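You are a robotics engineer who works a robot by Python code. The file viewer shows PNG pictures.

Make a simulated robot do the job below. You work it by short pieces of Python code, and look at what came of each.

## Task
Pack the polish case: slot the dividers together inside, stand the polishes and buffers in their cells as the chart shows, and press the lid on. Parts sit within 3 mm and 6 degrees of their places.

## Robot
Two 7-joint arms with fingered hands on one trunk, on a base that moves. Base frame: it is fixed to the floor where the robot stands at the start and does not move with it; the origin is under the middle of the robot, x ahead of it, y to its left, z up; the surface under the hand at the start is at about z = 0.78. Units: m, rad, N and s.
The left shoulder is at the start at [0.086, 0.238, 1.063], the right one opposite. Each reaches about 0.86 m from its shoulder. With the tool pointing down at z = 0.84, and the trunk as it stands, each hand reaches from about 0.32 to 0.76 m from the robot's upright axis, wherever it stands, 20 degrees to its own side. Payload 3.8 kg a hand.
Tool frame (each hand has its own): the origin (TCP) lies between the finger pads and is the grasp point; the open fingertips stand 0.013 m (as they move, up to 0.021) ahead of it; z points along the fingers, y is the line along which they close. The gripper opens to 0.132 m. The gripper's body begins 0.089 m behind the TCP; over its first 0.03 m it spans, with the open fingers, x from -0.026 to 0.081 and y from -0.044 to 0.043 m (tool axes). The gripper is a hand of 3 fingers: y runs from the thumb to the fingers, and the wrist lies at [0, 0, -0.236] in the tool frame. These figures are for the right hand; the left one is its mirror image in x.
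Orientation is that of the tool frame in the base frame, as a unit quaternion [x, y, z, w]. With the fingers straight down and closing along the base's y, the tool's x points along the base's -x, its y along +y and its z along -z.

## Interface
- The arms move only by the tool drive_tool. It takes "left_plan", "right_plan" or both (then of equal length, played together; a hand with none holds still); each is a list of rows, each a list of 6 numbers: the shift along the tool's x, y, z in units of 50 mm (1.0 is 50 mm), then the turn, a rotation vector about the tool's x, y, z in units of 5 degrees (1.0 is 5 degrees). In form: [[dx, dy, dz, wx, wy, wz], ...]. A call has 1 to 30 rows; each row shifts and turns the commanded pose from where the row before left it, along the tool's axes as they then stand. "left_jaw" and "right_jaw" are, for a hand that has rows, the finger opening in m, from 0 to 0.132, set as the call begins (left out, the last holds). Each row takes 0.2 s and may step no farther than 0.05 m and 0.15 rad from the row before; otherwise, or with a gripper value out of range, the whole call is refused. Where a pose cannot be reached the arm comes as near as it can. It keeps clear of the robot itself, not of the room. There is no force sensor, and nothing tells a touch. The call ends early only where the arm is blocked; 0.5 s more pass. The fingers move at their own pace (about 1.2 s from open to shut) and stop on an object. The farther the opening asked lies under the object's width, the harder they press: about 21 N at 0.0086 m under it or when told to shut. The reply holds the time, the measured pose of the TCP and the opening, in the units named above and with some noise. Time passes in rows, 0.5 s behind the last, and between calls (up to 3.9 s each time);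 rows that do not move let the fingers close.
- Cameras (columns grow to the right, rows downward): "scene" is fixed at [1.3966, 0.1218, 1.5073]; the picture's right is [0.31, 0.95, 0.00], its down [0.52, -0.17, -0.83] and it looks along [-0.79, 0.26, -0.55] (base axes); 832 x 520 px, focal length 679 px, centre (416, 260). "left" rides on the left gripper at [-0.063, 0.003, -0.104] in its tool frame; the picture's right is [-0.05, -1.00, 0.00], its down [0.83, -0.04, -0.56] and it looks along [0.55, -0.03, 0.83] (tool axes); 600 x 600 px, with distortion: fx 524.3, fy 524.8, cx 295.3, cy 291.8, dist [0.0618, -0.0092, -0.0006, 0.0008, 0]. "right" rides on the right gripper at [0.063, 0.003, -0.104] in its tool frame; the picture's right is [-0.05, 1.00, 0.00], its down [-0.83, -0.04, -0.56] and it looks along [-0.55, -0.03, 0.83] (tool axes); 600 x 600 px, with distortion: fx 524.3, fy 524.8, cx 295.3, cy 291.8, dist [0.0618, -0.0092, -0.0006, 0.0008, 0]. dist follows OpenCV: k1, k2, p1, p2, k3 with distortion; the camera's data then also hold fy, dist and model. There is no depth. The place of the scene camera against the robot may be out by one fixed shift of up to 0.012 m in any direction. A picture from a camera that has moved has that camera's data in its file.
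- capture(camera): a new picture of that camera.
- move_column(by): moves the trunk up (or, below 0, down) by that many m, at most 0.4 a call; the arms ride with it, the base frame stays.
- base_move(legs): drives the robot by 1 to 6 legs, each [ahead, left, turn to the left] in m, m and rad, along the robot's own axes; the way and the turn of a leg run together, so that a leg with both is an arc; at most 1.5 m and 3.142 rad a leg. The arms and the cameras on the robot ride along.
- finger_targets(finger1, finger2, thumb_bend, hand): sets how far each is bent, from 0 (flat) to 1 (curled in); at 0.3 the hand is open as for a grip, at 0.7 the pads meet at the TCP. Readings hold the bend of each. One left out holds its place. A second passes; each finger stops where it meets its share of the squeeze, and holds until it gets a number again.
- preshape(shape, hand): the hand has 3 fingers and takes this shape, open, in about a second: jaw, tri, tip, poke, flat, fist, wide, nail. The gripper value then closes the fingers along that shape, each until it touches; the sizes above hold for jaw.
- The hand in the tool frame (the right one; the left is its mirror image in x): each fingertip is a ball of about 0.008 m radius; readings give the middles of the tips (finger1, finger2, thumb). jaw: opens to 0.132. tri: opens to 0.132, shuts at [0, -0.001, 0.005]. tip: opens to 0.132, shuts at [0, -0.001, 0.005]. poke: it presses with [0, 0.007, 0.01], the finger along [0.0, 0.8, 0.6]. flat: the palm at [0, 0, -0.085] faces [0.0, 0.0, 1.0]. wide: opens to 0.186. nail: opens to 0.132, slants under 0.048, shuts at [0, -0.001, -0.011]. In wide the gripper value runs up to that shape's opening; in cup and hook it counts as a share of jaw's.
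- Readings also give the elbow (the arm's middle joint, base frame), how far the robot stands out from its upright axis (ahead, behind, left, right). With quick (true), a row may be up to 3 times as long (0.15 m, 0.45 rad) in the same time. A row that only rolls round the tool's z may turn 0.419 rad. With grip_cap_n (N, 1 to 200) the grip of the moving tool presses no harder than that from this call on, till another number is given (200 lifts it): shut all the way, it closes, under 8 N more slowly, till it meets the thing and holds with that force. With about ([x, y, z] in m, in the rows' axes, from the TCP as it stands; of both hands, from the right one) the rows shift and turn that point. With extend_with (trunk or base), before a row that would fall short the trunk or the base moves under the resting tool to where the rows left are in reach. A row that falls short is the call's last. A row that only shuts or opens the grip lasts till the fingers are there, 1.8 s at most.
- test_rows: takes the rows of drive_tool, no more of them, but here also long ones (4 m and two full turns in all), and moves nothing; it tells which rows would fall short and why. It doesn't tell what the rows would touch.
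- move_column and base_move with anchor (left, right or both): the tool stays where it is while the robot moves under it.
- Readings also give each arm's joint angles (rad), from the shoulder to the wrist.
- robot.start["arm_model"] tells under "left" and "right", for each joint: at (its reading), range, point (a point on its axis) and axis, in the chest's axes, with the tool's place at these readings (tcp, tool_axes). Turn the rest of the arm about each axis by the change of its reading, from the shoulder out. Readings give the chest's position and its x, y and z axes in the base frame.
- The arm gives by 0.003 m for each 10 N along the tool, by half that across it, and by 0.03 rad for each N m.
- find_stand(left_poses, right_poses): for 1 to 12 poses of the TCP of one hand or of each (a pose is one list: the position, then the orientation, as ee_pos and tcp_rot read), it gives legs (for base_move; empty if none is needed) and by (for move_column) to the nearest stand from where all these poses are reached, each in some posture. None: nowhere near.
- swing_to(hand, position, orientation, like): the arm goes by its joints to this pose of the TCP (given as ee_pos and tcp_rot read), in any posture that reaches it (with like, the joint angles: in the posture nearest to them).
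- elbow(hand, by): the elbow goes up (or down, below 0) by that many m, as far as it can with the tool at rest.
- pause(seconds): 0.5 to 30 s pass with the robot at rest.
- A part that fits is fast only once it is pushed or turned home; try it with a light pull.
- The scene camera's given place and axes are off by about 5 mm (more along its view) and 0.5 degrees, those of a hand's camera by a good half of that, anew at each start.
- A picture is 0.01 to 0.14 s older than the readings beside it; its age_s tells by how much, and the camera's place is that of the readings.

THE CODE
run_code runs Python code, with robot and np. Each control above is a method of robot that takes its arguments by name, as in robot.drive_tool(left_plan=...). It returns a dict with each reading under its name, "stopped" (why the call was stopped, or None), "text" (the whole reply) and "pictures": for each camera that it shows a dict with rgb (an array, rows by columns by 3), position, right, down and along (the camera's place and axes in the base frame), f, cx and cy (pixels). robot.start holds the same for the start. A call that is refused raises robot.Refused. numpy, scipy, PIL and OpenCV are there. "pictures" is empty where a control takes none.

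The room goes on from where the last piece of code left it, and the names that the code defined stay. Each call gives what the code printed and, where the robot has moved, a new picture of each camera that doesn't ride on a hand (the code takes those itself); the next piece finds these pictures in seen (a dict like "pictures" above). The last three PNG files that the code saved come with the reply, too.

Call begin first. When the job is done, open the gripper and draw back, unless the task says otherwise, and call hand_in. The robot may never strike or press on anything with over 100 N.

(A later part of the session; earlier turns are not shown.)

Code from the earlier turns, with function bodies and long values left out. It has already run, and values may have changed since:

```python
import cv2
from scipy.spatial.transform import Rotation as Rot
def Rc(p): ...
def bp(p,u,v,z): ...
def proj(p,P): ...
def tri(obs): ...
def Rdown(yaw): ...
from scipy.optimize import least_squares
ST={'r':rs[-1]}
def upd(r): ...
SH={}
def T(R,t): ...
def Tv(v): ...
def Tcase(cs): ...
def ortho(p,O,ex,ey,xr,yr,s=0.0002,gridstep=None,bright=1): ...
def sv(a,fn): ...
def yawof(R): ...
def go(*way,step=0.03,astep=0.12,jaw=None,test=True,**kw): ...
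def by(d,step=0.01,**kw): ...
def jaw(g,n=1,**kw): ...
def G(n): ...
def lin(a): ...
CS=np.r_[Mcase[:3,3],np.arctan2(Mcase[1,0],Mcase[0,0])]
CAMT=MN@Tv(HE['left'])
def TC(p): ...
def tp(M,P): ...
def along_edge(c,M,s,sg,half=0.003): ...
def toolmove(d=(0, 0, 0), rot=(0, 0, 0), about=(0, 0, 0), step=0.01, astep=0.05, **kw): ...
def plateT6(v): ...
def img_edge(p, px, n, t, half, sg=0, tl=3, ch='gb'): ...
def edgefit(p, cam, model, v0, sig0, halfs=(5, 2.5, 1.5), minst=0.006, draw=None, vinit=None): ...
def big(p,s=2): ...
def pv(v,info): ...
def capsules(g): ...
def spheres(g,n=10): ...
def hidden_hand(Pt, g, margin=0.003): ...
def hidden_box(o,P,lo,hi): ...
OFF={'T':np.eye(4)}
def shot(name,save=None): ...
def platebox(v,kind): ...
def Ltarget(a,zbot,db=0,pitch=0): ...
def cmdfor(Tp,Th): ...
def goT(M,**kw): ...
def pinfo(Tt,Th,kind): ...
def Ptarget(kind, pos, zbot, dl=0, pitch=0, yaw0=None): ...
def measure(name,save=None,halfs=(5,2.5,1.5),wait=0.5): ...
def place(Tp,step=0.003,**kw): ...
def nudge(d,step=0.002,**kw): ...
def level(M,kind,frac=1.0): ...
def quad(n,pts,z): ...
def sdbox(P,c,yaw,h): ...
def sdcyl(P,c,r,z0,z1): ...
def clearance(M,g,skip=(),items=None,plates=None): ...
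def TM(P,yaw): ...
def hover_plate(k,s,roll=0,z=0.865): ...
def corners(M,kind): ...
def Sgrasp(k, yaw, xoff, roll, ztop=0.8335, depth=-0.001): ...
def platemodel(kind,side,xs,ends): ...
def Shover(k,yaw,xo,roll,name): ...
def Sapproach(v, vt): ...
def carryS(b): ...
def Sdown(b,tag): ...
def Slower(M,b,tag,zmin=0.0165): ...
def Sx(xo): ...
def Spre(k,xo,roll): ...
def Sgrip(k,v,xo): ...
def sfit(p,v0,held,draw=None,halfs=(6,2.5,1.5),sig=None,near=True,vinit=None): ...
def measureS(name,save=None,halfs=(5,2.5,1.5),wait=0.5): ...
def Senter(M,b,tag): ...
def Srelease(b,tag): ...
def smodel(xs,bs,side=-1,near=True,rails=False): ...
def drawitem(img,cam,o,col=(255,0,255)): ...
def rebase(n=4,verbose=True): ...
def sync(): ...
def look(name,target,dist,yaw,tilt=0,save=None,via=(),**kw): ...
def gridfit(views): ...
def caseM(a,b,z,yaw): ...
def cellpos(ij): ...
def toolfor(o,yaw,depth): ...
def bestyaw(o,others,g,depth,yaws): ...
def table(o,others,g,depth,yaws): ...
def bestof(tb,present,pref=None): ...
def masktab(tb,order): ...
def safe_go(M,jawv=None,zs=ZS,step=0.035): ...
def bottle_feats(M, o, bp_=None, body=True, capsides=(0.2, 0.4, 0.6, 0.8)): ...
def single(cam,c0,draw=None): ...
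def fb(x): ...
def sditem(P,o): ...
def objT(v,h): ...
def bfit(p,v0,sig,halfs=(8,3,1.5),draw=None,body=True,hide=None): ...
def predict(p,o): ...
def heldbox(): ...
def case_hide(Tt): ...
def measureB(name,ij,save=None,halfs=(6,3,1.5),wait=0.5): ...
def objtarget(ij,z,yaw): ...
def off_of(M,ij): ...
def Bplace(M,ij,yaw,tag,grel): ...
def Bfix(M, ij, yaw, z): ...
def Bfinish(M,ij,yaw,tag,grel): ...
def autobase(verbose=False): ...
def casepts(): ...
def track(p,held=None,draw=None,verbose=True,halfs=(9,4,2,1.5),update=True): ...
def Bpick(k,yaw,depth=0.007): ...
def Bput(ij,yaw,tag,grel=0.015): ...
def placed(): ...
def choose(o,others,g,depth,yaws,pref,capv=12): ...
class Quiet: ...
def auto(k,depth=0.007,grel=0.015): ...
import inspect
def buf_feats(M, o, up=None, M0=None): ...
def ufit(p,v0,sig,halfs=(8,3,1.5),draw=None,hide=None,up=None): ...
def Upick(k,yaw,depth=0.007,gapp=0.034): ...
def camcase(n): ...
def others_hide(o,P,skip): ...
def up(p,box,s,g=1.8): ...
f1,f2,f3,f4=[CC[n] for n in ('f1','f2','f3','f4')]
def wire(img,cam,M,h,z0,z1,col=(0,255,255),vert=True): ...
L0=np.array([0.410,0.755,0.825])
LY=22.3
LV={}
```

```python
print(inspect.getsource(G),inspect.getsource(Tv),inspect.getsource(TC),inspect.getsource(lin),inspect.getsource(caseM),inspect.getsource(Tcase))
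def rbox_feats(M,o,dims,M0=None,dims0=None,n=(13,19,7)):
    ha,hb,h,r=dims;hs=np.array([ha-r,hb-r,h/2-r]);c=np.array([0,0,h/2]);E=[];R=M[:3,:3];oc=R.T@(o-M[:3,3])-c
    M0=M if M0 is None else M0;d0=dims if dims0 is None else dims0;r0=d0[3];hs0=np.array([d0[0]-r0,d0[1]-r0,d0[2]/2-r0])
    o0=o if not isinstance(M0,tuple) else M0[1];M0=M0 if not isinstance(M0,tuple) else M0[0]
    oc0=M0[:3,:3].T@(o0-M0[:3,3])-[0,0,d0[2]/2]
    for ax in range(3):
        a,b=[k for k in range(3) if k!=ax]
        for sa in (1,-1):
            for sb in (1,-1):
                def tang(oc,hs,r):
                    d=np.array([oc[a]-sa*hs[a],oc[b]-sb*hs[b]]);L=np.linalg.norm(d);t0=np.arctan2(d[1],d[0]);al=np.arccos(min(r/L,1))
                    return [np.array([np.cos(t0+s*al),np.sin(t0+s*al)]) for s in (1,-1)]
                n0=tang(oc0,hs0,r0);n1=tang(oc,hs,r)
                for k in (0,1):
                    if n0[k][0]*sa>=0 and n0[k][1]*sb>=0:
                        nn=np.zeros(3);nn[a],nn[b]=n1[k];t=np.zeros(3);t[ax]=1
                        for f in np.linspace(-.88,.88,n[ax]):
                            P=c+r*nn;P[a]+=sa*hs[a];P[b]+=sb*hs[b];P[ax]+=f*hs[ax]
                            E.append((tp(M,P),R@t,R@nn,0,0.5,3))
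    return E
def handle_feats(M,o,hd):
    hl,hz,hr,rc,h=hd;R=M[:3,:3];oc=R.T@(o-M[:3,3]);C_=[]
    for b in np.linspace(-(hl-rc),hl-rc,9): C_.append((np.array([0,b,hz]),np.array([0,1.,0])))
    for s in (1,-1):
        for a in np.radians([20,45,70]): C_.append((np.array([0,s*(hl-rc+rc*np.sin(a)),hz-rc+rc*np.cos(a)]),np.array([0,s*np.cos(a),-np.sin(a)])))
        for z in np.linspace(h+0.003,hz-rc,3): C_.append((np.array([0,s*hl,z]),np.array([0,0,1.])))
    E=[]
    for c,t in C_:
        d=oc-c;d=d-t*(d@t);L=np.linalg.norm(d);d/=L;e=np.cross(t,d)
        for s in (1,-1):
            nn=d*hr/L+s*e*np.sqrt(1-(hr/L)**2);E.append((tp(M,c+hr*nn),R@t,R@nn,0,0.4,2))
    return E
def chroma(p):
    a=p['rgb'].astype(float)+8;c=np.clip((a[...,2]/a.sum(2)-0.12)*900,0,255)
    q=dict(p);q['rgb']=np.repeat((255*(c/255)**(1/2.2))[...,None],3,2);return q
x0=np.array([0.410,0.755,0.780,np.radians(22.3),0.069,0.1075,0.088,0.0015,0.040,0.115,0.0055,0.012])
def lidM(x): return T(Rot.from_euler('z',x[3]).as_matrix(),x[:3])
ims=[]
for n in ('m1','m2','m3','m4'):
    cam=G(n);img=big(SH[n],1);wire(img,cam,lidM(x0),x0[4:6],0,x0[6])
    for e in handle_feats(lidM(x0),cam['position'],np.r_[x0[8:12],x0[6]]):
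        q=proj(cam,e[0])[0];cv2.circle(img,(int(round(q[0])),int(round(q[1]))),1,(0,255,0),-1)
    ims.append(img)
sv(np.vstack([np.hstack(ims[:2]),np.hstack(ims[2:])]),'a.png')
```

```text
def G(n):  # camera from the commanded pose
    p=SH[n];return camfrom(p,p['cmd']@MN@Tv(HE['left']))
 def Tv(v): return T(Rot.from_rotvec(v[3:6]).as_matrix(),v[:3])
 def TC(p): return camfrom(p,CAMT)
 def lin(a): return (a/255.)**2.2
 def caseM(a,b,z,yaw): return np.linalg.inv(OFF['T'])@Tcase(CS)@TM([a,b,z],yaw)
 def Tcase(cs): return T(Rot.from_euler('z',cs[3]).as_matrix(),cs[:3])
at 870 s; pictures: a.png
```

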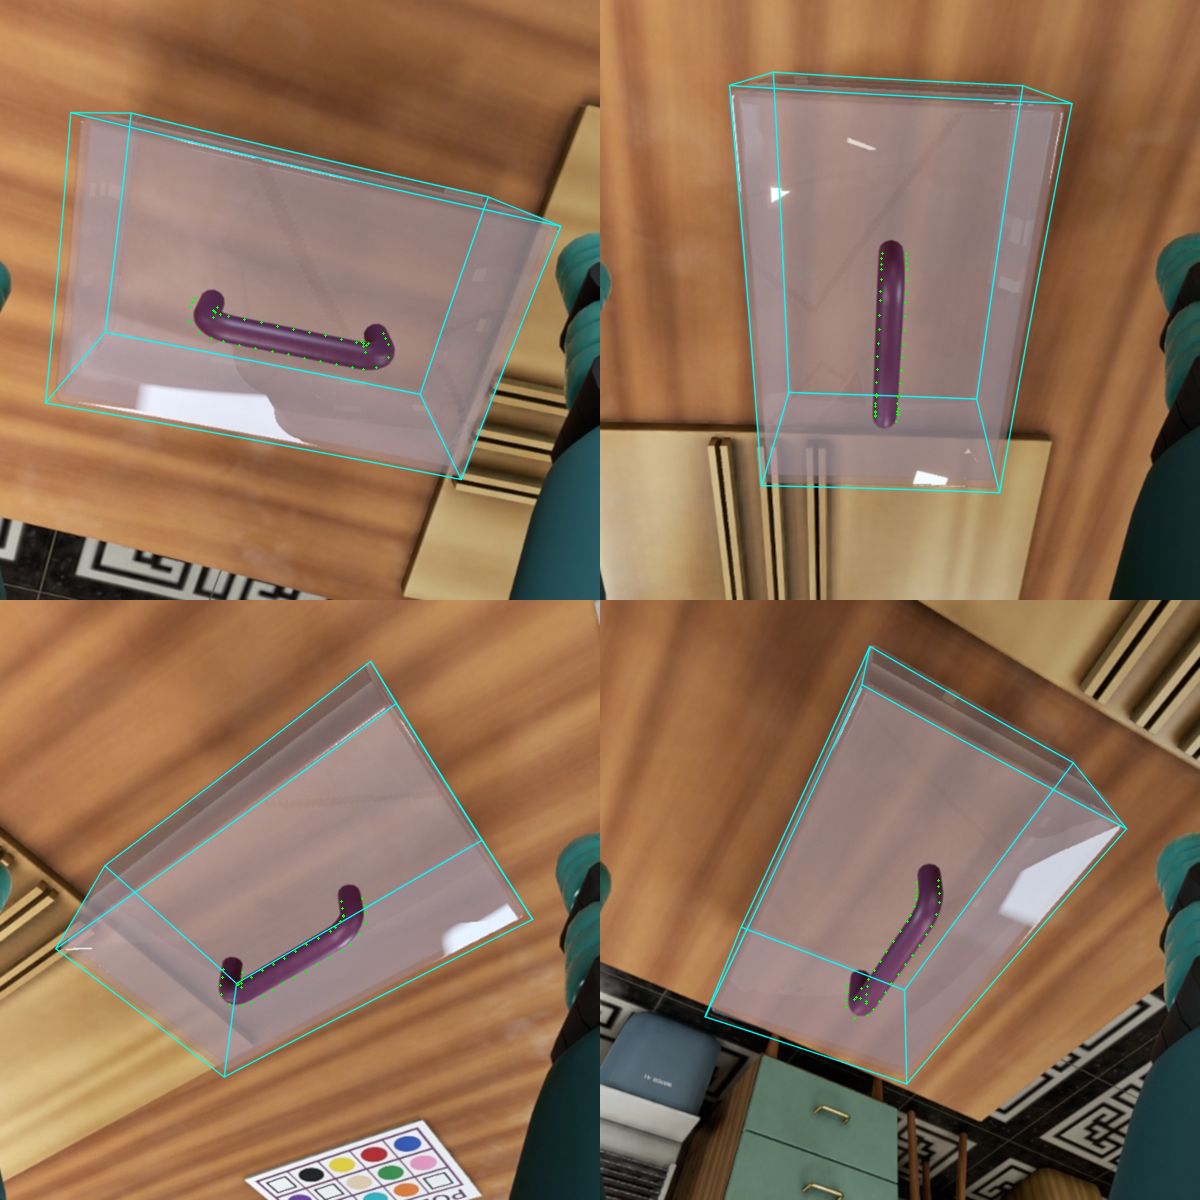

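```python
names=['m1','m2','m3','m4'];CH={n:chroma(SH[n]) for n in names}
def lid_all(x,M,o,x_ref,M_ref):
    return rbox_feats(M,o,x[4:8],M0=M_ref,dims0=x_ref[4:8]),handle_feats(M,o,np.r_[x[8:12],x[6]])
def detect(p,cam,E,half,minst):
    Pa=proj(cam,[e[0] for e in E]);Pb=proj(cam,[e[0]+0.0005*e[1] for e in E]);Pc=proj(cam,[e[0]+0.0005*e[2] for e in E]);out=[]
    for i,e in enumerate(E):
        t=Pb[i]-Pa[i];t/=np.linalg.norm(t);n=np.array([t[1],-t[0]]);n*=np.sign(n@(Pc[i]-Pa[i]))
        o=img_edge(p,Pa[i],n,t,half,e[3],tl=e[5])
        if o and o[1]>minst: out.append((i,Pa[i]+o[0]*n,n,e[4]))
    return out
X=np.r_[x0,np.zeros(24)];X[6]=0.084
sigX=np.r_[[0.01,0.01,0.0004,0.05,0.01,0.01,0.01,0.0005,0.01,0.01,0.002,0.004],np.tile([0.0006]*3+[0.002]*3,4)];Xp=X.copy()
o_=CAMT[:3,3]
def Mtool(X,k): return np.linalg.inv(SH[names[k]]['cmd']@Tv(X[12+6*k:18+6*k]))@lidM(X)
for half in (9,4,2.5,2):
    Xr=X.copy();D=[]
    for k,n in enumerate(names):
        M=Mtool(X,k);E1,E2=lid_all(X,M,o_,Xr,M)
        E1=[e[:3]+(-1,)+e[4:] for e in E1];E2=[e[:3]+(1,)+e[4:] for e in E2]
        d1=detect(CH[n],TC(SH[n]),E1,half,0.02);d2=[(i+len(E1),a,b,c) for i,a,b,c in detect(SH[n],TC(SH[n]),E2,half,0.02)]
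        d=d1+d2;D.append((M,[a[0] for a in d],np.array([a[1] for a in d]),np.array([a[2] for a in d]),np.array([a[3] for a in d])))
    def res(X):
        r=[]
        for k,n in enumerate(names):
            Mr,idx,obs,ns,sg=D[k];E1,E2=lid_all(X,Mtool(X,k),o_,Xr,Mr);E=E1+E2
            r.append(((proj(TC(SH[n]),[E[i][0] for i in idx])-obs)*ns).sum(1)/sg)
        return np.concatenate(r)
    def ff(X):
        r=res(X);return np.r_[np.sign(r)*np.sqrt(4*np.log1p(r*r/4)),(X-Xp)/sigX]
    oo=least_squares(ff,X,x_scale=0.001,max_nfev=15);X=oo.x;r=res(X)
    print(half,len(r),np.median(abs(r)).round(2),np.round(X[:12]*1000,2))
print('sd',np.round(np.sqrt(np.diag(np.linalg.inv(oo.jac.T@oo.jac)))[:12]*1000,2));print(np.round(X[12:].reshape(4,6)*1000,1),np.degrees(X[3]))
ims=[]
for k,n in enumerate(names):
    img=big(SH[n],1);wire(img,TC(SH[n]),Mtool(X,k),X[4:6]-0.003,0,X[6]-0.003)
    for q in D[k][2]: cv2.circle(img,(int(round(q[0])),int(round(q[1]))),1,(0,255,0),-1)
    ims.append(img)
sv(np.vstack([np.hstack(ims[:2]),np.hstack(ims[2:])]),'a.png');LX=X[:12].copy()
```

```text
9 459 0.34 [409.93 753.43 779.18 392.76  69.05 106.88  89.33   3.26  39.7  116.4    5.91  12.44]
4 458 0.28 [409.88 753.49 779.21 392.77  69.11 106.9   89.2    3.32  39.75 116.32   5.91  12.27]
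2.5 455 0.25 [409.88 753.51 779.22 392.73  69.12 106.91  89.17   3.36  39.74 116.31   5.92  12.27]
2 450 0.26 [409.88 753.52 779.23 392.72  69.13 106.9   89.16   3.35  39.74 116.3    5.92  12.27]
sd [0.31 0.32 0.37 1.01 0.12 0.17 0.34 0.33 0.08 0.32 0.02 0.24]
[[ 0.7  0.5 -0.7 -5.2 -0.4  0.3]
 [ 0.7 -0.4 -0.3  0.8  3.2  0.1]
 [ 1.1 -0.  -0.7 -2.5  2.   1. ]
 [ 1.1  0.1 -0.4  0.7  4.3  0.3]] 22.501147637412096
at 870 s; pictures: a.png
```

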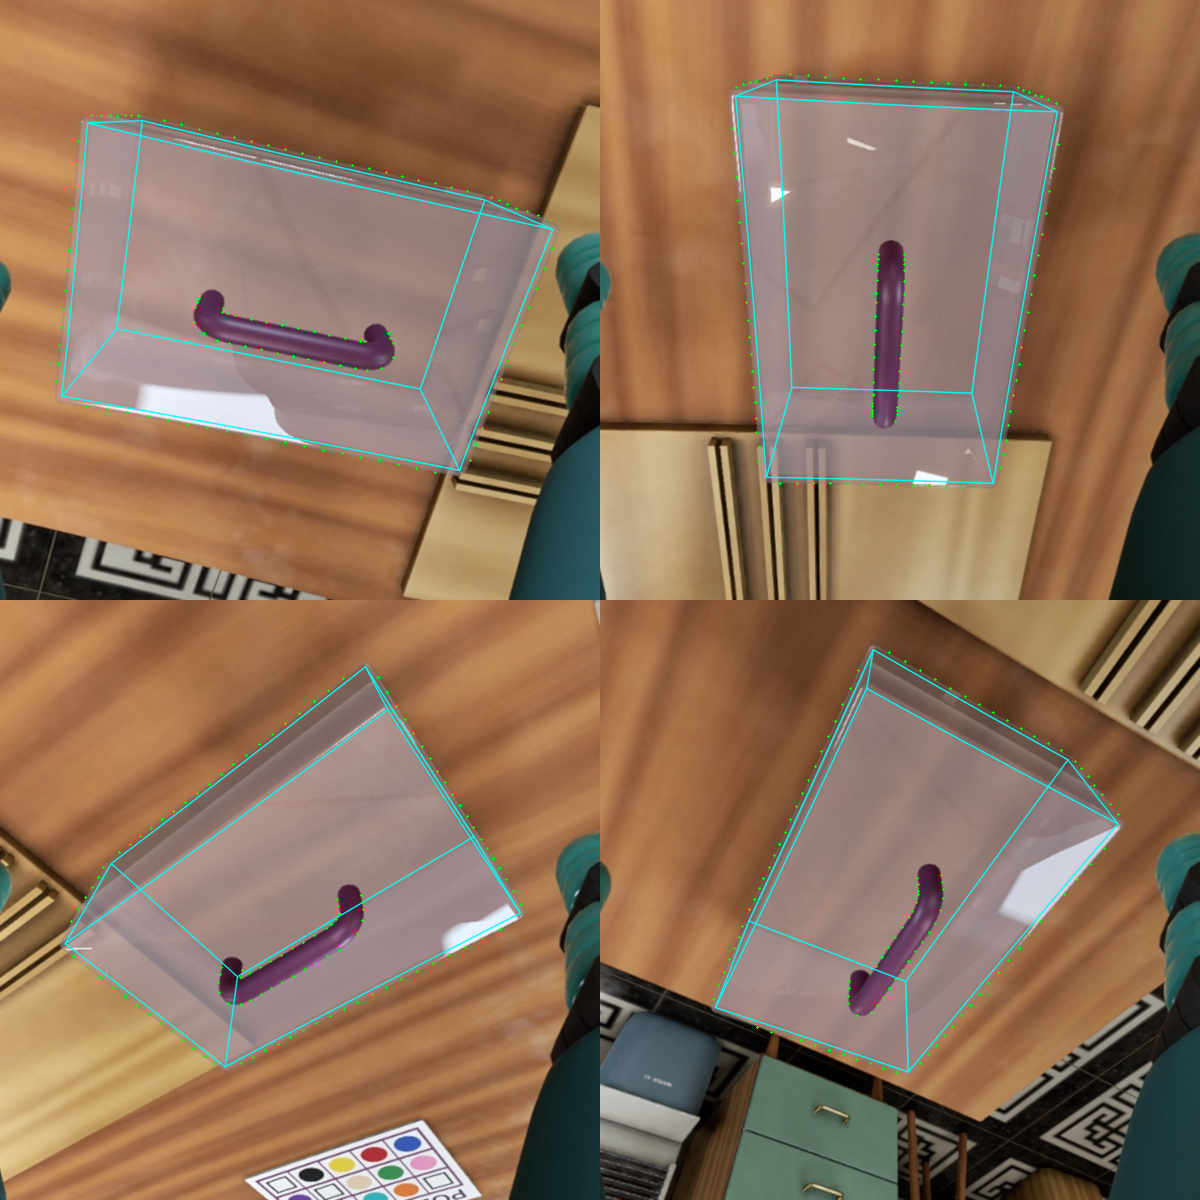

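```python
def cam_in(p,M):  # camera in the frame whose pose in the tool frame is M
    cam=dict(TC(p));Mi=np.linalg.inv(M);cam['position']=tp(Mi,cam['position'])
    for a in ('right','down','along'): cam[a]=Mi[:3,:3]@np.array(cam[a])
    return cam
import matplotlib;matplotlib.use('Agg');import matplotlib.pyplot as plt
fig,ax=plt.subplots(4,4,figsize=(16,12))
for k,n in enumerate(names):
    cam=cam_in(SH[n],Mtool(X,k))
    for j,(axn,s) in enumerate(((0,1),(0,-1),(1,1),(1,-1))):
        ex=np.eye(3)[axn]*s;ey=np.eye(3)[1-axn];h=X[4+axn];L=X[5-axn]*0.8
        o=ortho(cam,[0,0,0.0005],ex,ey,(h-0.009,h+0.005),(-L,L),s=0.0002).astype(float)
        xs=np.arange(h-0.009,h+0.005,0.0002)[:o.shape[1]]*1000
        for c in range(3): ax[k,j].plot(xs,np.median(o[...,c],0),'rgb'[c])
        ax[k,j].set_title('%s ax%d %d cam %s'%(n,axn,s,np.round(cam['position']*1000)));ax[k,j].grid()
plt.tight_layout();plt.savefig('a.png',dpi=80);plt.close()
```

```text
Traceback (most recent call last):
  File "code133", line 5, in <module>
    import matplotlib;matplotlib.use('Agg');import matplotlib.pyplot as plt
    ^^^^^^^^^^^^^^^^^
ModuleNotFoundError: No module named 'matplotlib'
at 870 s; pictures: none, as the robot has not moved
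```

```python
rows=[]
for k,n in enumerate(names):
    cam=cam_in(SH[n],Mtool(X,k));row=[]
    for j,(axn,s) in enumerate(((0,1),(0,-1),(1,1),(1,-1))):
        ex=np.eye(3)[axn]*s;ey=np.eye(3)[1-axn];h=X[4+axn];L=X[5-axn]*0.8;x_0=round(h*1000-9)/1000
        o=ortho(cam,[0,0,0.0005],ex,ey,(x_0,x_0+0.014),(-L,L),s=0.0002).astype(float)[:,:70]
        pr=np.mean(o,0);im=np.full((250,300,3),255,np.uint8)
        for m in range(14): cv2.line(im,(10+m*20,20),(10+m*20,235),(210,210,210),1);(m%2==0) and cv2.putText(im,'%d'%round(x_0*1000+m),(m*20,247),0,0.35,(0,0,0),1)
        for c in range(3):
            y=pr[:,c]-pr[:,c].mean();y=130-y*min(100/abs(y).max(),14);col=[0,0,0];col[c]=200
            cv2.polylines(im,[np.c_[10+np.arange(70)*4,y].astype(np.int32)],False,col,1,cv2.LINE_AA)
        cv2.putText(im,'%s ax%d %d cam %d %d'%(n,axn,s,cam['position']@ex*1000,cam['position'][2]*1000),(5,14),0,0.45,(0,0,0),1);row.append(im)
    rows.append(np.hstack(row))
sv(np.vstack(rows),'a.png')
```

```text
at 870 s; pictures: a.png
```

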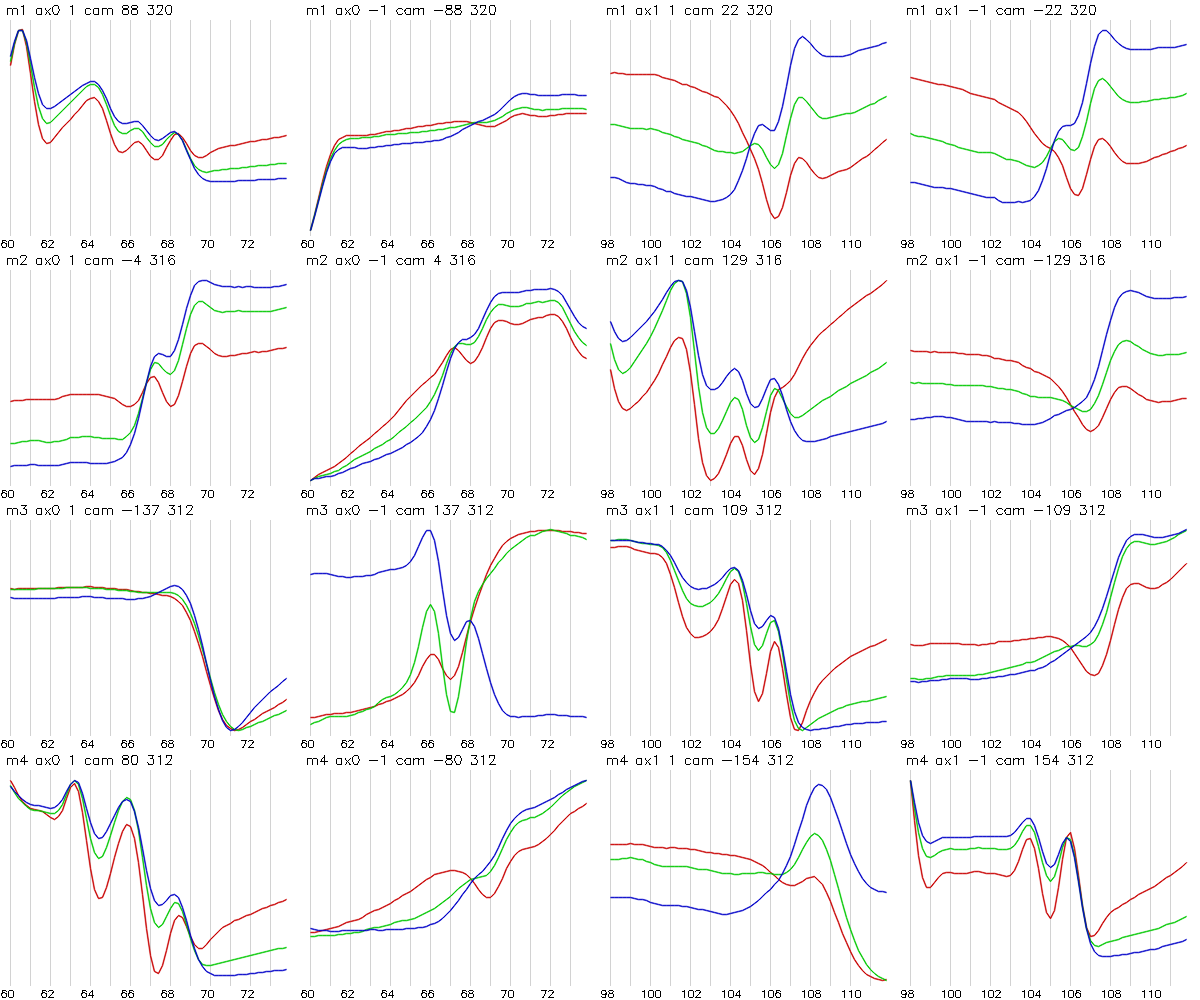

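```python
LD=LX[4:8].copy();HD=np.r_[LX[8:12],LX[6]]
def lid_feats(M,M0,rim=True):
    E=[e[:3]+(-1,0.5,3,'c') for e in rbox_feats(M,o_,LD,M0=M0,dims0=LD,n=(17,27,7))]
    E+=[e[:3]+(1,0.4,2,'g') for e in handle_feats(M,o_,HD)]
    if rim:
        R=M[:3,:3]
        for s in (1,-1):
            for b in np.linspace(-0.095,0.095,20): E.append((tp(M,[s*0.0680,b,0.0008]),R[:,1].copy(),s*R[:,0],1,1.2,6,'r'))
        for a in np.linspace(-0.055,0.055,12): E.append((tp(M,[a,-0.1068,0.001]),R[:,0].copy(),-R[:,1],1,1.2,6,'r'))
    return E
def lidfit(p,M0,sig,halfs=(8,3,2),draw=None,rim=False,about=np.array([0,0,0.1163]),verbose=True,kinds='cgr'):
    ch=chroma(p);cam=TC(p);A=T(np.eye(3),about);Mv=lambda v:M0@A@Tv(v)@np.linalg.inv(A);v=np.zeros(6);sig=np.array(sig)
    for half in halfs:
        Mr=Mv(v);E=lid_feats(Mr,Mr,rim);P=np.array([e[0] for e in E]);hid=hidden_hand(P,p['gap'],0.003)
        Pc=tp(np.linalg.inv(CAMT),P);hid|=(Pc[:,2]<0.03)|(abs(Pc[:,0]/Pc[:,2])>0.56)|(abs(Pc[:,1]/Pc[:,2])>0.56);d=[]
        for kind,im,ms in (('c',ch,0.015),('g',p,0.01),('r',ch,0.006)):
            ii=[i for i,e in enumerate(E) if e[6]==kind and not hid[i] and kind in kinds]
            if ii: d+=[(ii[i],a,b,c) for i,a,b,c in detect(im,cam,[E[i] for i in ii],half,ms)]
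        idx=[a[0] for a in d];obs=np.array([a[1] for a in d]);ns=np.array([a[2] for a in d]);sg=np.array([a[3] for a in d])
        def res(v):
            E=lid_feats(Mv(v),Mr,rim);return ((proj(cam,[E[i][0] for i in idx])-obs)*ns).sum(1)/sg
        def ff(v):
            r=res(v);return np.r_[np.sign(r)*np.sqrt(4*np.log1p(r*r/4)),v/sig]
        oo=least_squares(ff,v,x_scale=0.001);v=oo.x
    r=res(v)*sg;M=Mv(v)
    if draw is not None:
        s=draw.shape[0]/600
        for q,e in zip(obs,r): cv2.circle(draw,(int(round((q[0]+.5)*s-.5)),int(round((q[1]+.5)*s-.5))),2,(0,255,0) if abs(e)<0.8 else (255,0,0),-1)
    if verbose:
        kd=np.array([E[i][6] for i in idx])
        print('lid bar',np.round(tp(M,about)*1000,2),'rim',np.round(M[:3,3]*1000,2),'rot',np.round(np.degrees(Rot.from_matrix(M[:3,:3]@LNOM[:3,:3].T).as_rotvec()),2),{k:(int((kd==k).sum()),round(float(np.median(abs(r[kd==k]))),2)) for k in set(kd)},'sd',np.round(np.sqrt(np.diag(np.linalg.inv(oo.jac.T@oo.jac)))*1000,1))
    return M
# nominal lid pose in the tool at the grasp: TCP 1.5 mm above the bar's centre
LNOM=np.linalg.inv(TM([0,0,0.1163+0.0015],90))
Mg=lidM(LX)@np.linalg.inv(LNOM)
safe_go(T(np.eye(3),[0,0,0.035])@Mg,0.06,zs=0.96);upd(robot.pause(seconds=0.6))
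p=shot('L_h');img=big(p);Ml=lidfit(p,np.linalg.inv(p['cmd'])@lidM(LX),[0.002,0.002,0.002,0.005,0.005,0.02],draw=img);sv(img,'a.png')
```

```text
lid bar [ 0.58 -0.27 35.97] rim [  0.48  -0.36 152.27] rot [ 0.04 -0.05  0.1 ] {np.str_('g'): (38, 0.13), np.str_('c'): (37, 0.29)} sd [0.  0.2 0.1 1.4 0.8 0.6]
at 876 s; pictures: scene, a.png
```

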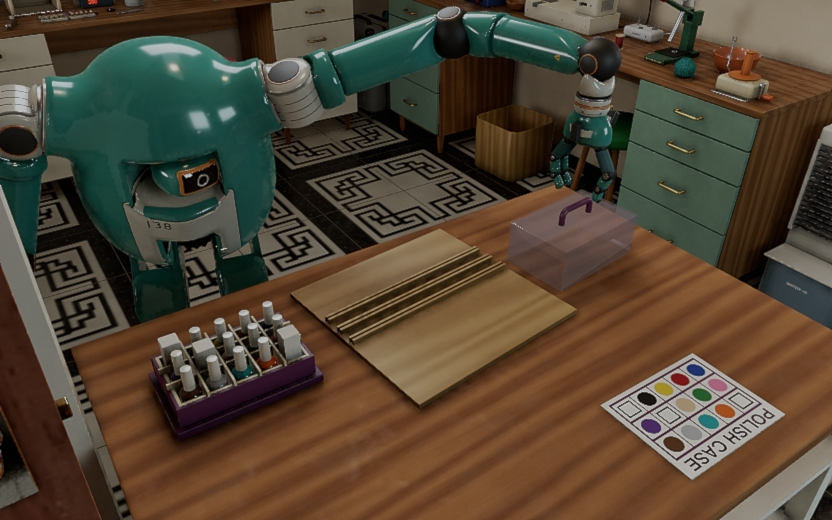

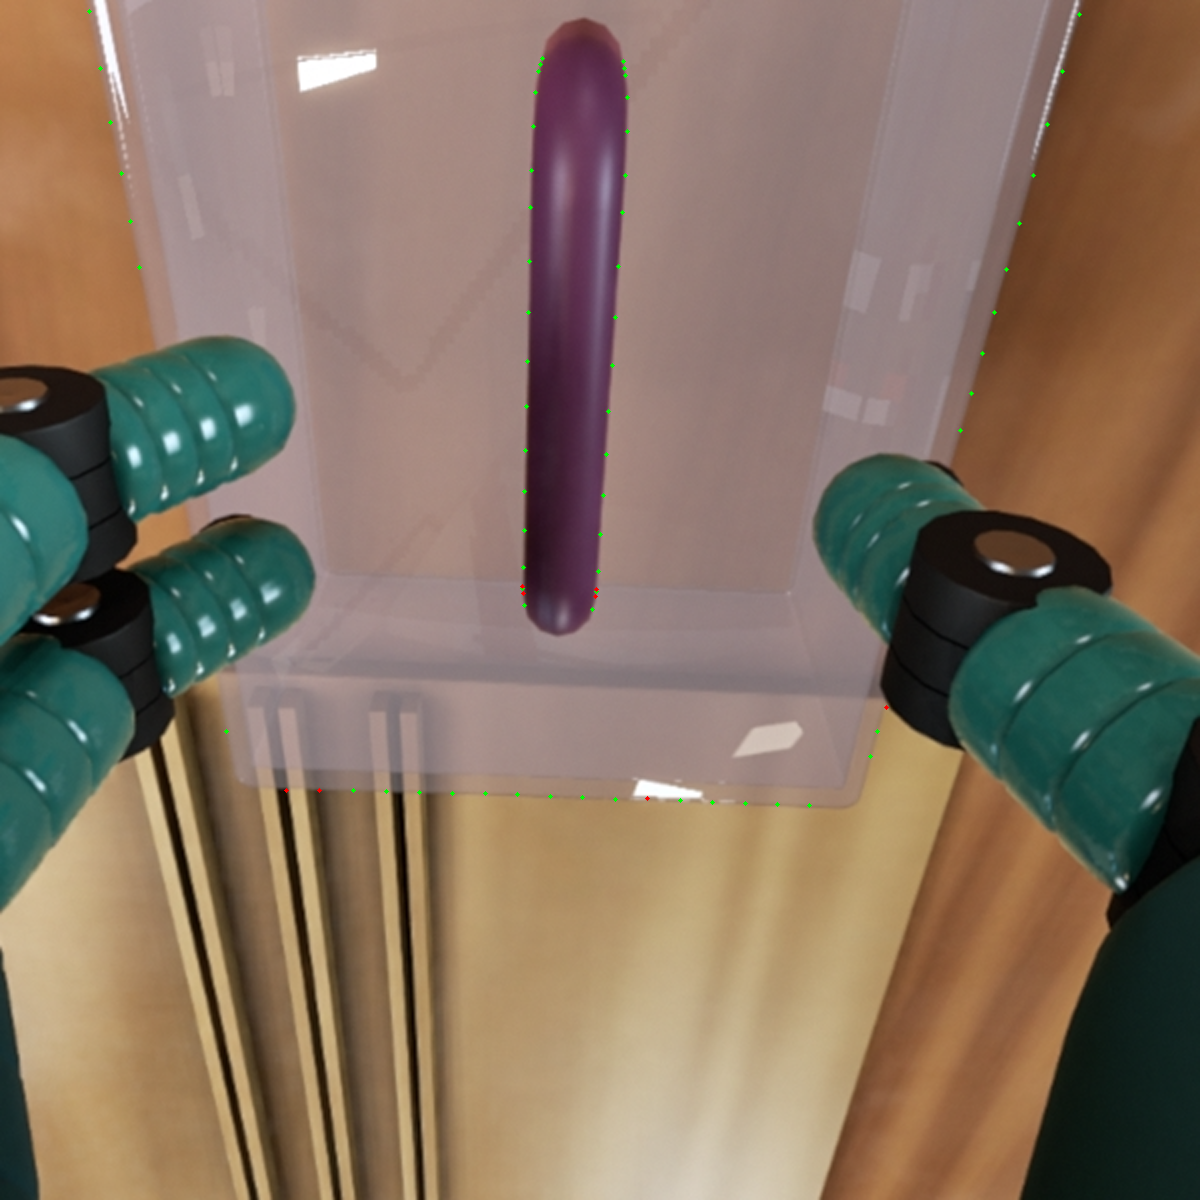

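```python
_hf=handle_feats
def handle_feats(M,o,hd):
    E=_hf(M,o,hd);hl,hz,hr,rc,h=hd;R=M[:3,:3];oc=R.T@(o-M[:3,3])
    c=np.array([-(hl-rc),hz-rc]);d=oc[1:]-c;L=np.linalg.norm(d);t0=np.arctan2(d[1],d[0])+np.arccos((rc+hr)/L);n=np.array([0,np.cos(t0),np.sin(t0)])
    E.append((tp(M,np.r_[0,c]+(rc+hr)*n),R[:,0].copy(),R@n,0,0.25,2));return E
Mt=p['cmd']@Ml@np.linalg.inv(LNOM)
Mt[:3,:3]=Rdown(yawof(Rot.from_matrix(Mt[:3,:3]))).as_matrix()
goT(Mt,step=0.01,jaw=0.04,test=False);upd(robot.pause(seconds=0.7))
p=shot('L_g0');img=big(p);Ml=lidfit(p,LNOM,[0.002,0.002,0.002,0.005,0.005,0.02],draw=img)
Ml2=lidfit(p,LNOM,[0.002,0.002,0.002,0.05,0.05,0.05])
Ml3=lidfit(p,Ml,[0.002,0.002,0.002,0.05,0.05,0.05],halfs=(3,2),rim=True,draw=img);sv(img,'a.png')
```

```text
lid bar [-0.03  0.4   1.81] rim [ -0.07   0.39 118.11] rot [ 0.   -0.02  0.13] {np.str_('g'): (37, 0.17), np.str_('c'): (34, 0.3)} sd [0.  0.1 0.1 0.9 0.7 0.6]
lid bar [-0.03  0.4   1.81] rim [ -0.07   0.39 118.11] rot [ 0.   -0.02  0.13] {np.str_('g'): (37, 0.17), np.str_('c'): (34, 0.3)} sd [0.  0.1 0.1 0.9 0.7 0.6]
lid bar [-0.03  0.4   1.81] rim [ -0.06   0.39 118.11] rot [ 0.01 -0.01  0.13] {np.str_('g'): (37, 0.17), np.str_('c'): (34, 0.3), np.str_('r'): (8, 0.62)} sd [0.  0.1 0.1 0.9 0.7 0.6]
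at 878 s; pictures: scene, a.png
```

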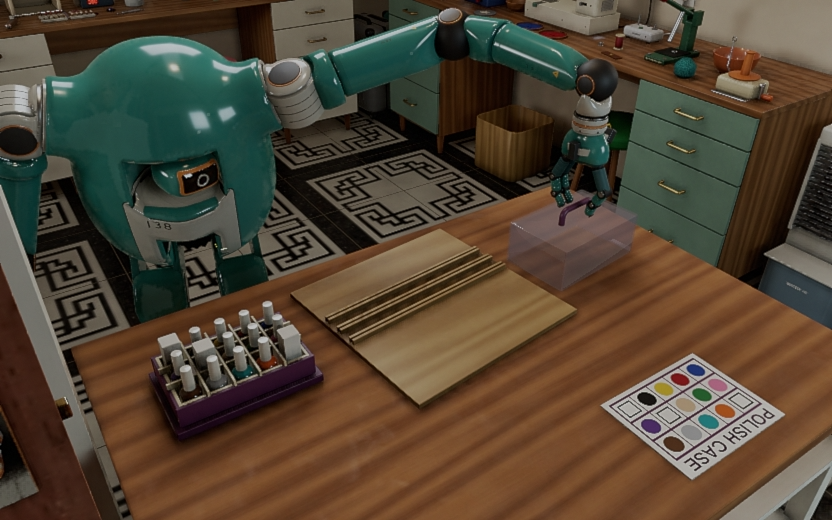

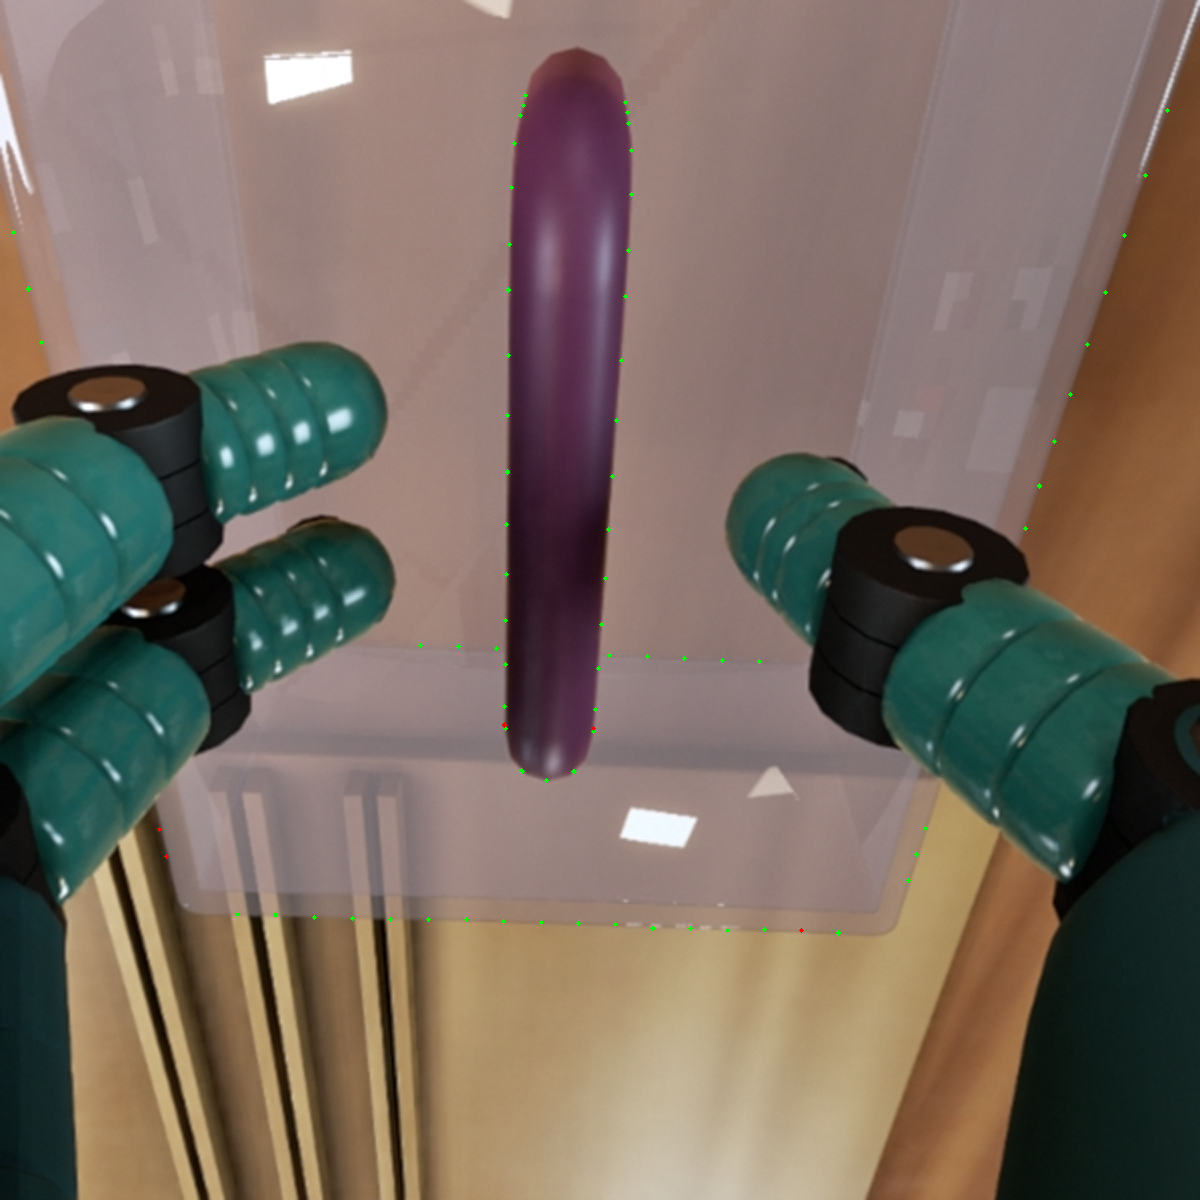

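```python
jaw(0.0,n=3,grip_cap_n=200);print('gap',ST['r']['left_finger_gap'],np.round(ST['r']['left_fingertips'],4))
SG=[0.002,0.002,0.002,0.05,0.05,0.05]
p=shot('L_g1');Ml=lidfit(p,Ml,SG)
by([0,0,0.006],step=0.003);by([0,0,0.03],step=0.008);upd(robot.pause(seconds=1.0))
p=shot('L_g2');img=big(p);Ml=lidfit(p,Ml,SG,draw=img,halfs=(10,4,2));sv(img,'a.png');print(p['gap'],np.round(p['tips'],4))
```

```text
gap 0.007 [[-0.0119  0.0111  0.0052]
 [ 0.0118  0.0109  0.0052]
 [-0.0002 -0.0106  0.0037]]
lid bar [-0.01  0.42  0.71] rim [ -0.8   -0.87 117.  ] rot [ 0.64 -0.39 -0.12] {np.str_('g'): (29, 0.12), np.str_('c'): (32, 0.21)} sd [0.  0.1 0.1 0.6 0.6 0.7]
lid bar [-0.11  0.43  0.71] rim [ -1.15  -1.33 117.  ] rot [ 0.87 -0.51 -0.13] {np.str_('g'): (29, 0.16), np.str_('c'): (32, 0.28)} sd [0.  0.1 0.1 0.9 0.6 0.6]
0.007 [[-0.0119  0.0111  0.0052]
 [ 0.0118  0.0109  0.0052]
 [-0.0002 -0.0106  0.0037]]
at 885 s; pictures: scene, a.png
```

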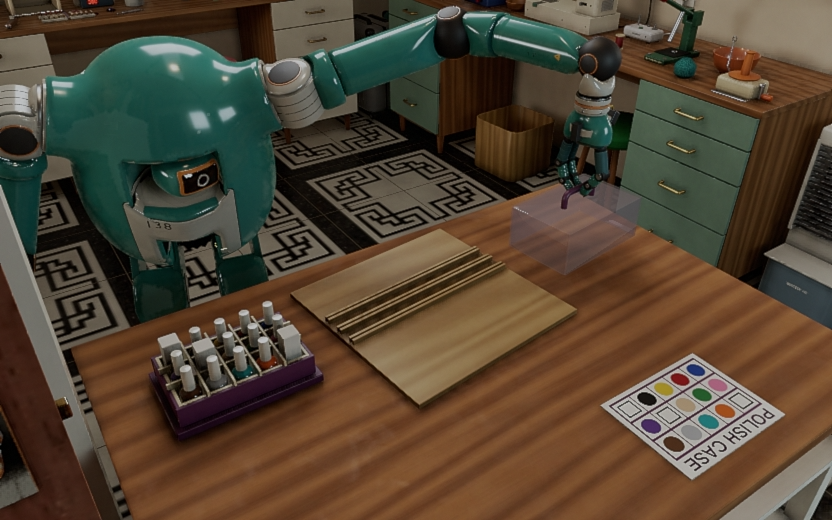

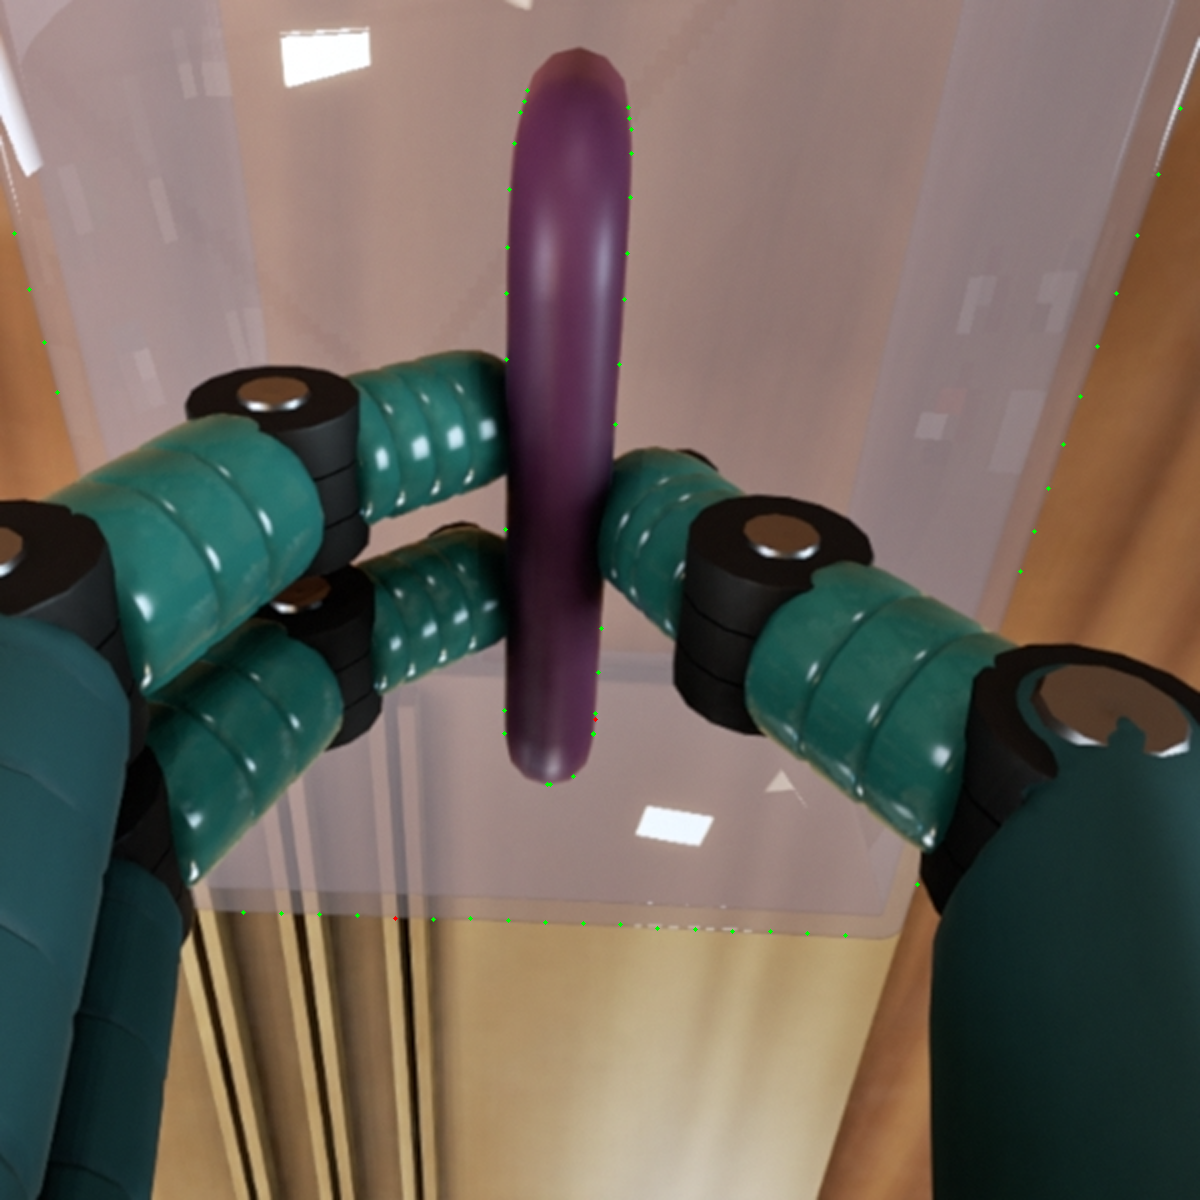

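```python
HL={'M':Ml}
def lidtarget(z,da=0,db=0): return np.linalg.inv(OFF['T'])@Tcase(CS)@T(np.eye(3),[da,db,z])@np.linalg.inv(HL['M'])
def measureL(name,save=None,halfs=(6,3,1.5),wait=0.6):
    if wait: upd(robot.pause(seconds=wait))
    p=shot(name);img=big(p)
    HL['M']=lidfit(p,HL['M'],SG,draw=img,halfs=(5,3,2))
    Tt=track(p,[(HL['M'],[-0.008,-0.048,0.088],[0.008,0.048,0.124])],draw=img,halfs=halfs)
    M=Tt@HL['M'];rv=np.degrees(Rot.from_matrix(M[:3,:3]).as_rotvec())
    cs_=tp(M,[[s*0.0665,t*0.1045,0] for s in (1,-1) for t in (1,-1)])
    print('  LID rim',np.round(M[:3,3]*1000,2),'rot',np.round(rv,2),'corner z',np.round(cs_[:,2]*1000,1),'tcp z',round(Tt[2,3]*1000,1))
    if save: sv(img,save)
    HL['Tt']=Tt
    return M
OFF['T']=np.eye(4)
Mt=lidtarget(0.105)
go((np.array([0.41,0.74,0.96]),112),(np.array([0.46,0.56,1.01]),110),(np.array([0.52,0.36,1.025]),108),step=0.025)
autobase();Mt=lidtarget(0.105)
goT(Mt,step=0.02);upd(robot.pause(seconds=0.6));sync()
M=measureL('L_p0','a.png',halfs=(8,4,2))
```

```text
code131:32: RuntimeWarning: invalid value encountered in sqrt
  nn=d*hr/L+s*e*np.sqrt(1-(hr/L)**2);E.append((tp(M,c+hr*nn),R@t,R@nn,0,0.4,2))
Traceback (most recent call last):
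  File "code138", line 19, in <module>
    M=measureL('L_p0','a.png',halfs=(8,4,2))
  File "code138", line 6, in measureL
    HL['M']=lidfit(p,HL['M'],SG,draw=img,halfs=(5,3,2))
            ~~~~~~^^^^^^^^^^^^^^^^^^^^^^^^^^^^^^^^^^^^^
  File "code135", line 24, in lidfit
    oo=least_squares(ff,v,x_scale=0.001);v=oo.x
ValueError: array must not contain infs or NaNs
at 893 s; pictures: scene
```

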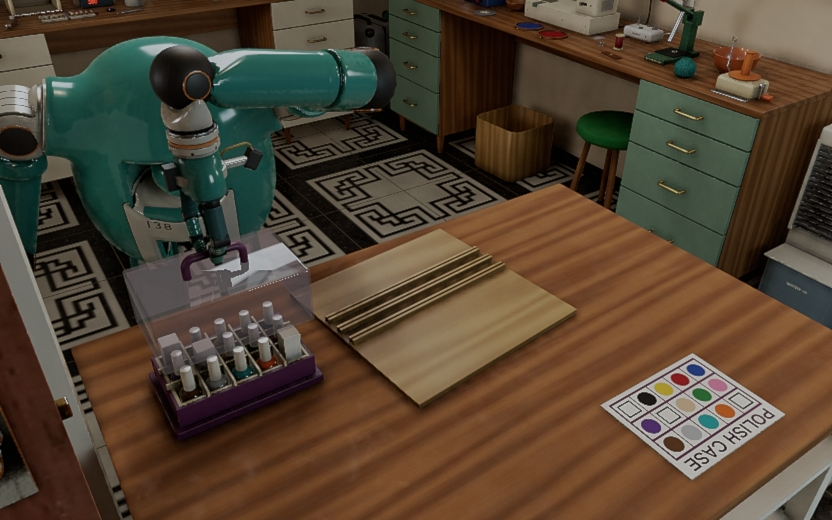

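```python
def handle_feats(M,o,hd):
    hl,hz,hr,rc,h=hd;R=M[:3,:3];oc=R.T@(o-M[:3,3]);C_=[]
    for b in np.linspace(-(hl-rc),hl-rc,17): C_.append((np.array([0,b,hz]),np.array([0,1.,0])))
    for a in np.radians([20,45]): C_.append((np.array([0,(hl-rc+rc*np.sin(a)),hz-rc+rc*np.cos(a)]),np.array([0,np.cos(a),-np.sin(a)])))
    E=[]
    for c,t in C_:
        d=oc-c;d=d-t*(d@t);L=np.linalg.norm(d);d/=L;e=np.cross(t,d)
        for s in (1,-1):
            nn=d*hr/L+s*e*np.sqrt(1-(hr/L)**2);E.append((tp(M,c+hr*nn),R@t,R@nn,0,0.4,2))
    c=np.array([-(hl-rc),hz-rc]);d=oc[1:]-c;L=np.linalg.norm(d);t0=np.arctan2(d[1],d[0])+np.arccos((rc+hr)/L);n=np.array([0,np.cos(t0),np.sin(t0)])
    E+=[(tp(M,np.r_[0,c]+(rc+hr)*n),R[:,0].copy(),R@n,0,0.25,2)]*2
    # foot of the near leg, on the lid's top
    for a in np.radians([-40,-20,0,20,40]):
        n=np.array([np.sin(a),np.cos(a),0]);E.append((tp(M,np.array([0,hl,h-0.001])+hr*n),R@np.array([n[1],-n[0],0]),R@n,0,0.4,2))
    return E
for n,M0 in (('L_g0',LNOM),('L_g2',Ml)):
    img=big(SH[n]);lidfit(SH[n],M0,SG,draw=img)
sv(img,'b.png')
M=measureL('L_p0','a.png',halfs=(8,4,2),wait=0)
```

```text
lid bar [-0.13  0.4   1.68] rim [ -0.21   0.48 117.98] rot [-0.04 -0.04  0.14] {np.str_('g'): (45, 0.12), np.str_('c'): (33, 0.32)} sd [0.  0.  0.1 0.9 0.7 0.6]
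lid bar [-0.08  0.45  0.7 ] rim [ -1.16  -1.32 116.98] rot [ 0.87 -0.53 -0.13] {np.str_('g'): (30, 0.12), np.str_('c'): (32, 0.27)} sd [0.  0.1 0.1 0.8 0.6 0.7]
lid bar [-0.15  0.3   0.33] rim [ -0.79  -1.81 116.61] rot [ 1.04 -0.31 -0.32] {np.str_('g'): (29, 0.41), np.str_('c'): (24, 0.1)} sd [0.  0.1 0.1 0.9 0.7 0.8]
track d [-0.3  0.2  0.1] [-1. -1.  0.] n 24 / 25 med 0.07 out 0 sd [0.56 0.63 0.2 ]
  LID rim [  3.1   -0.46 104.04] rot [-0.   -0.13  0.37] corner z [104.2 104.2 103.9 103.9] tcp z 220.7
at 893 s; pictures: b.png, a.png
```

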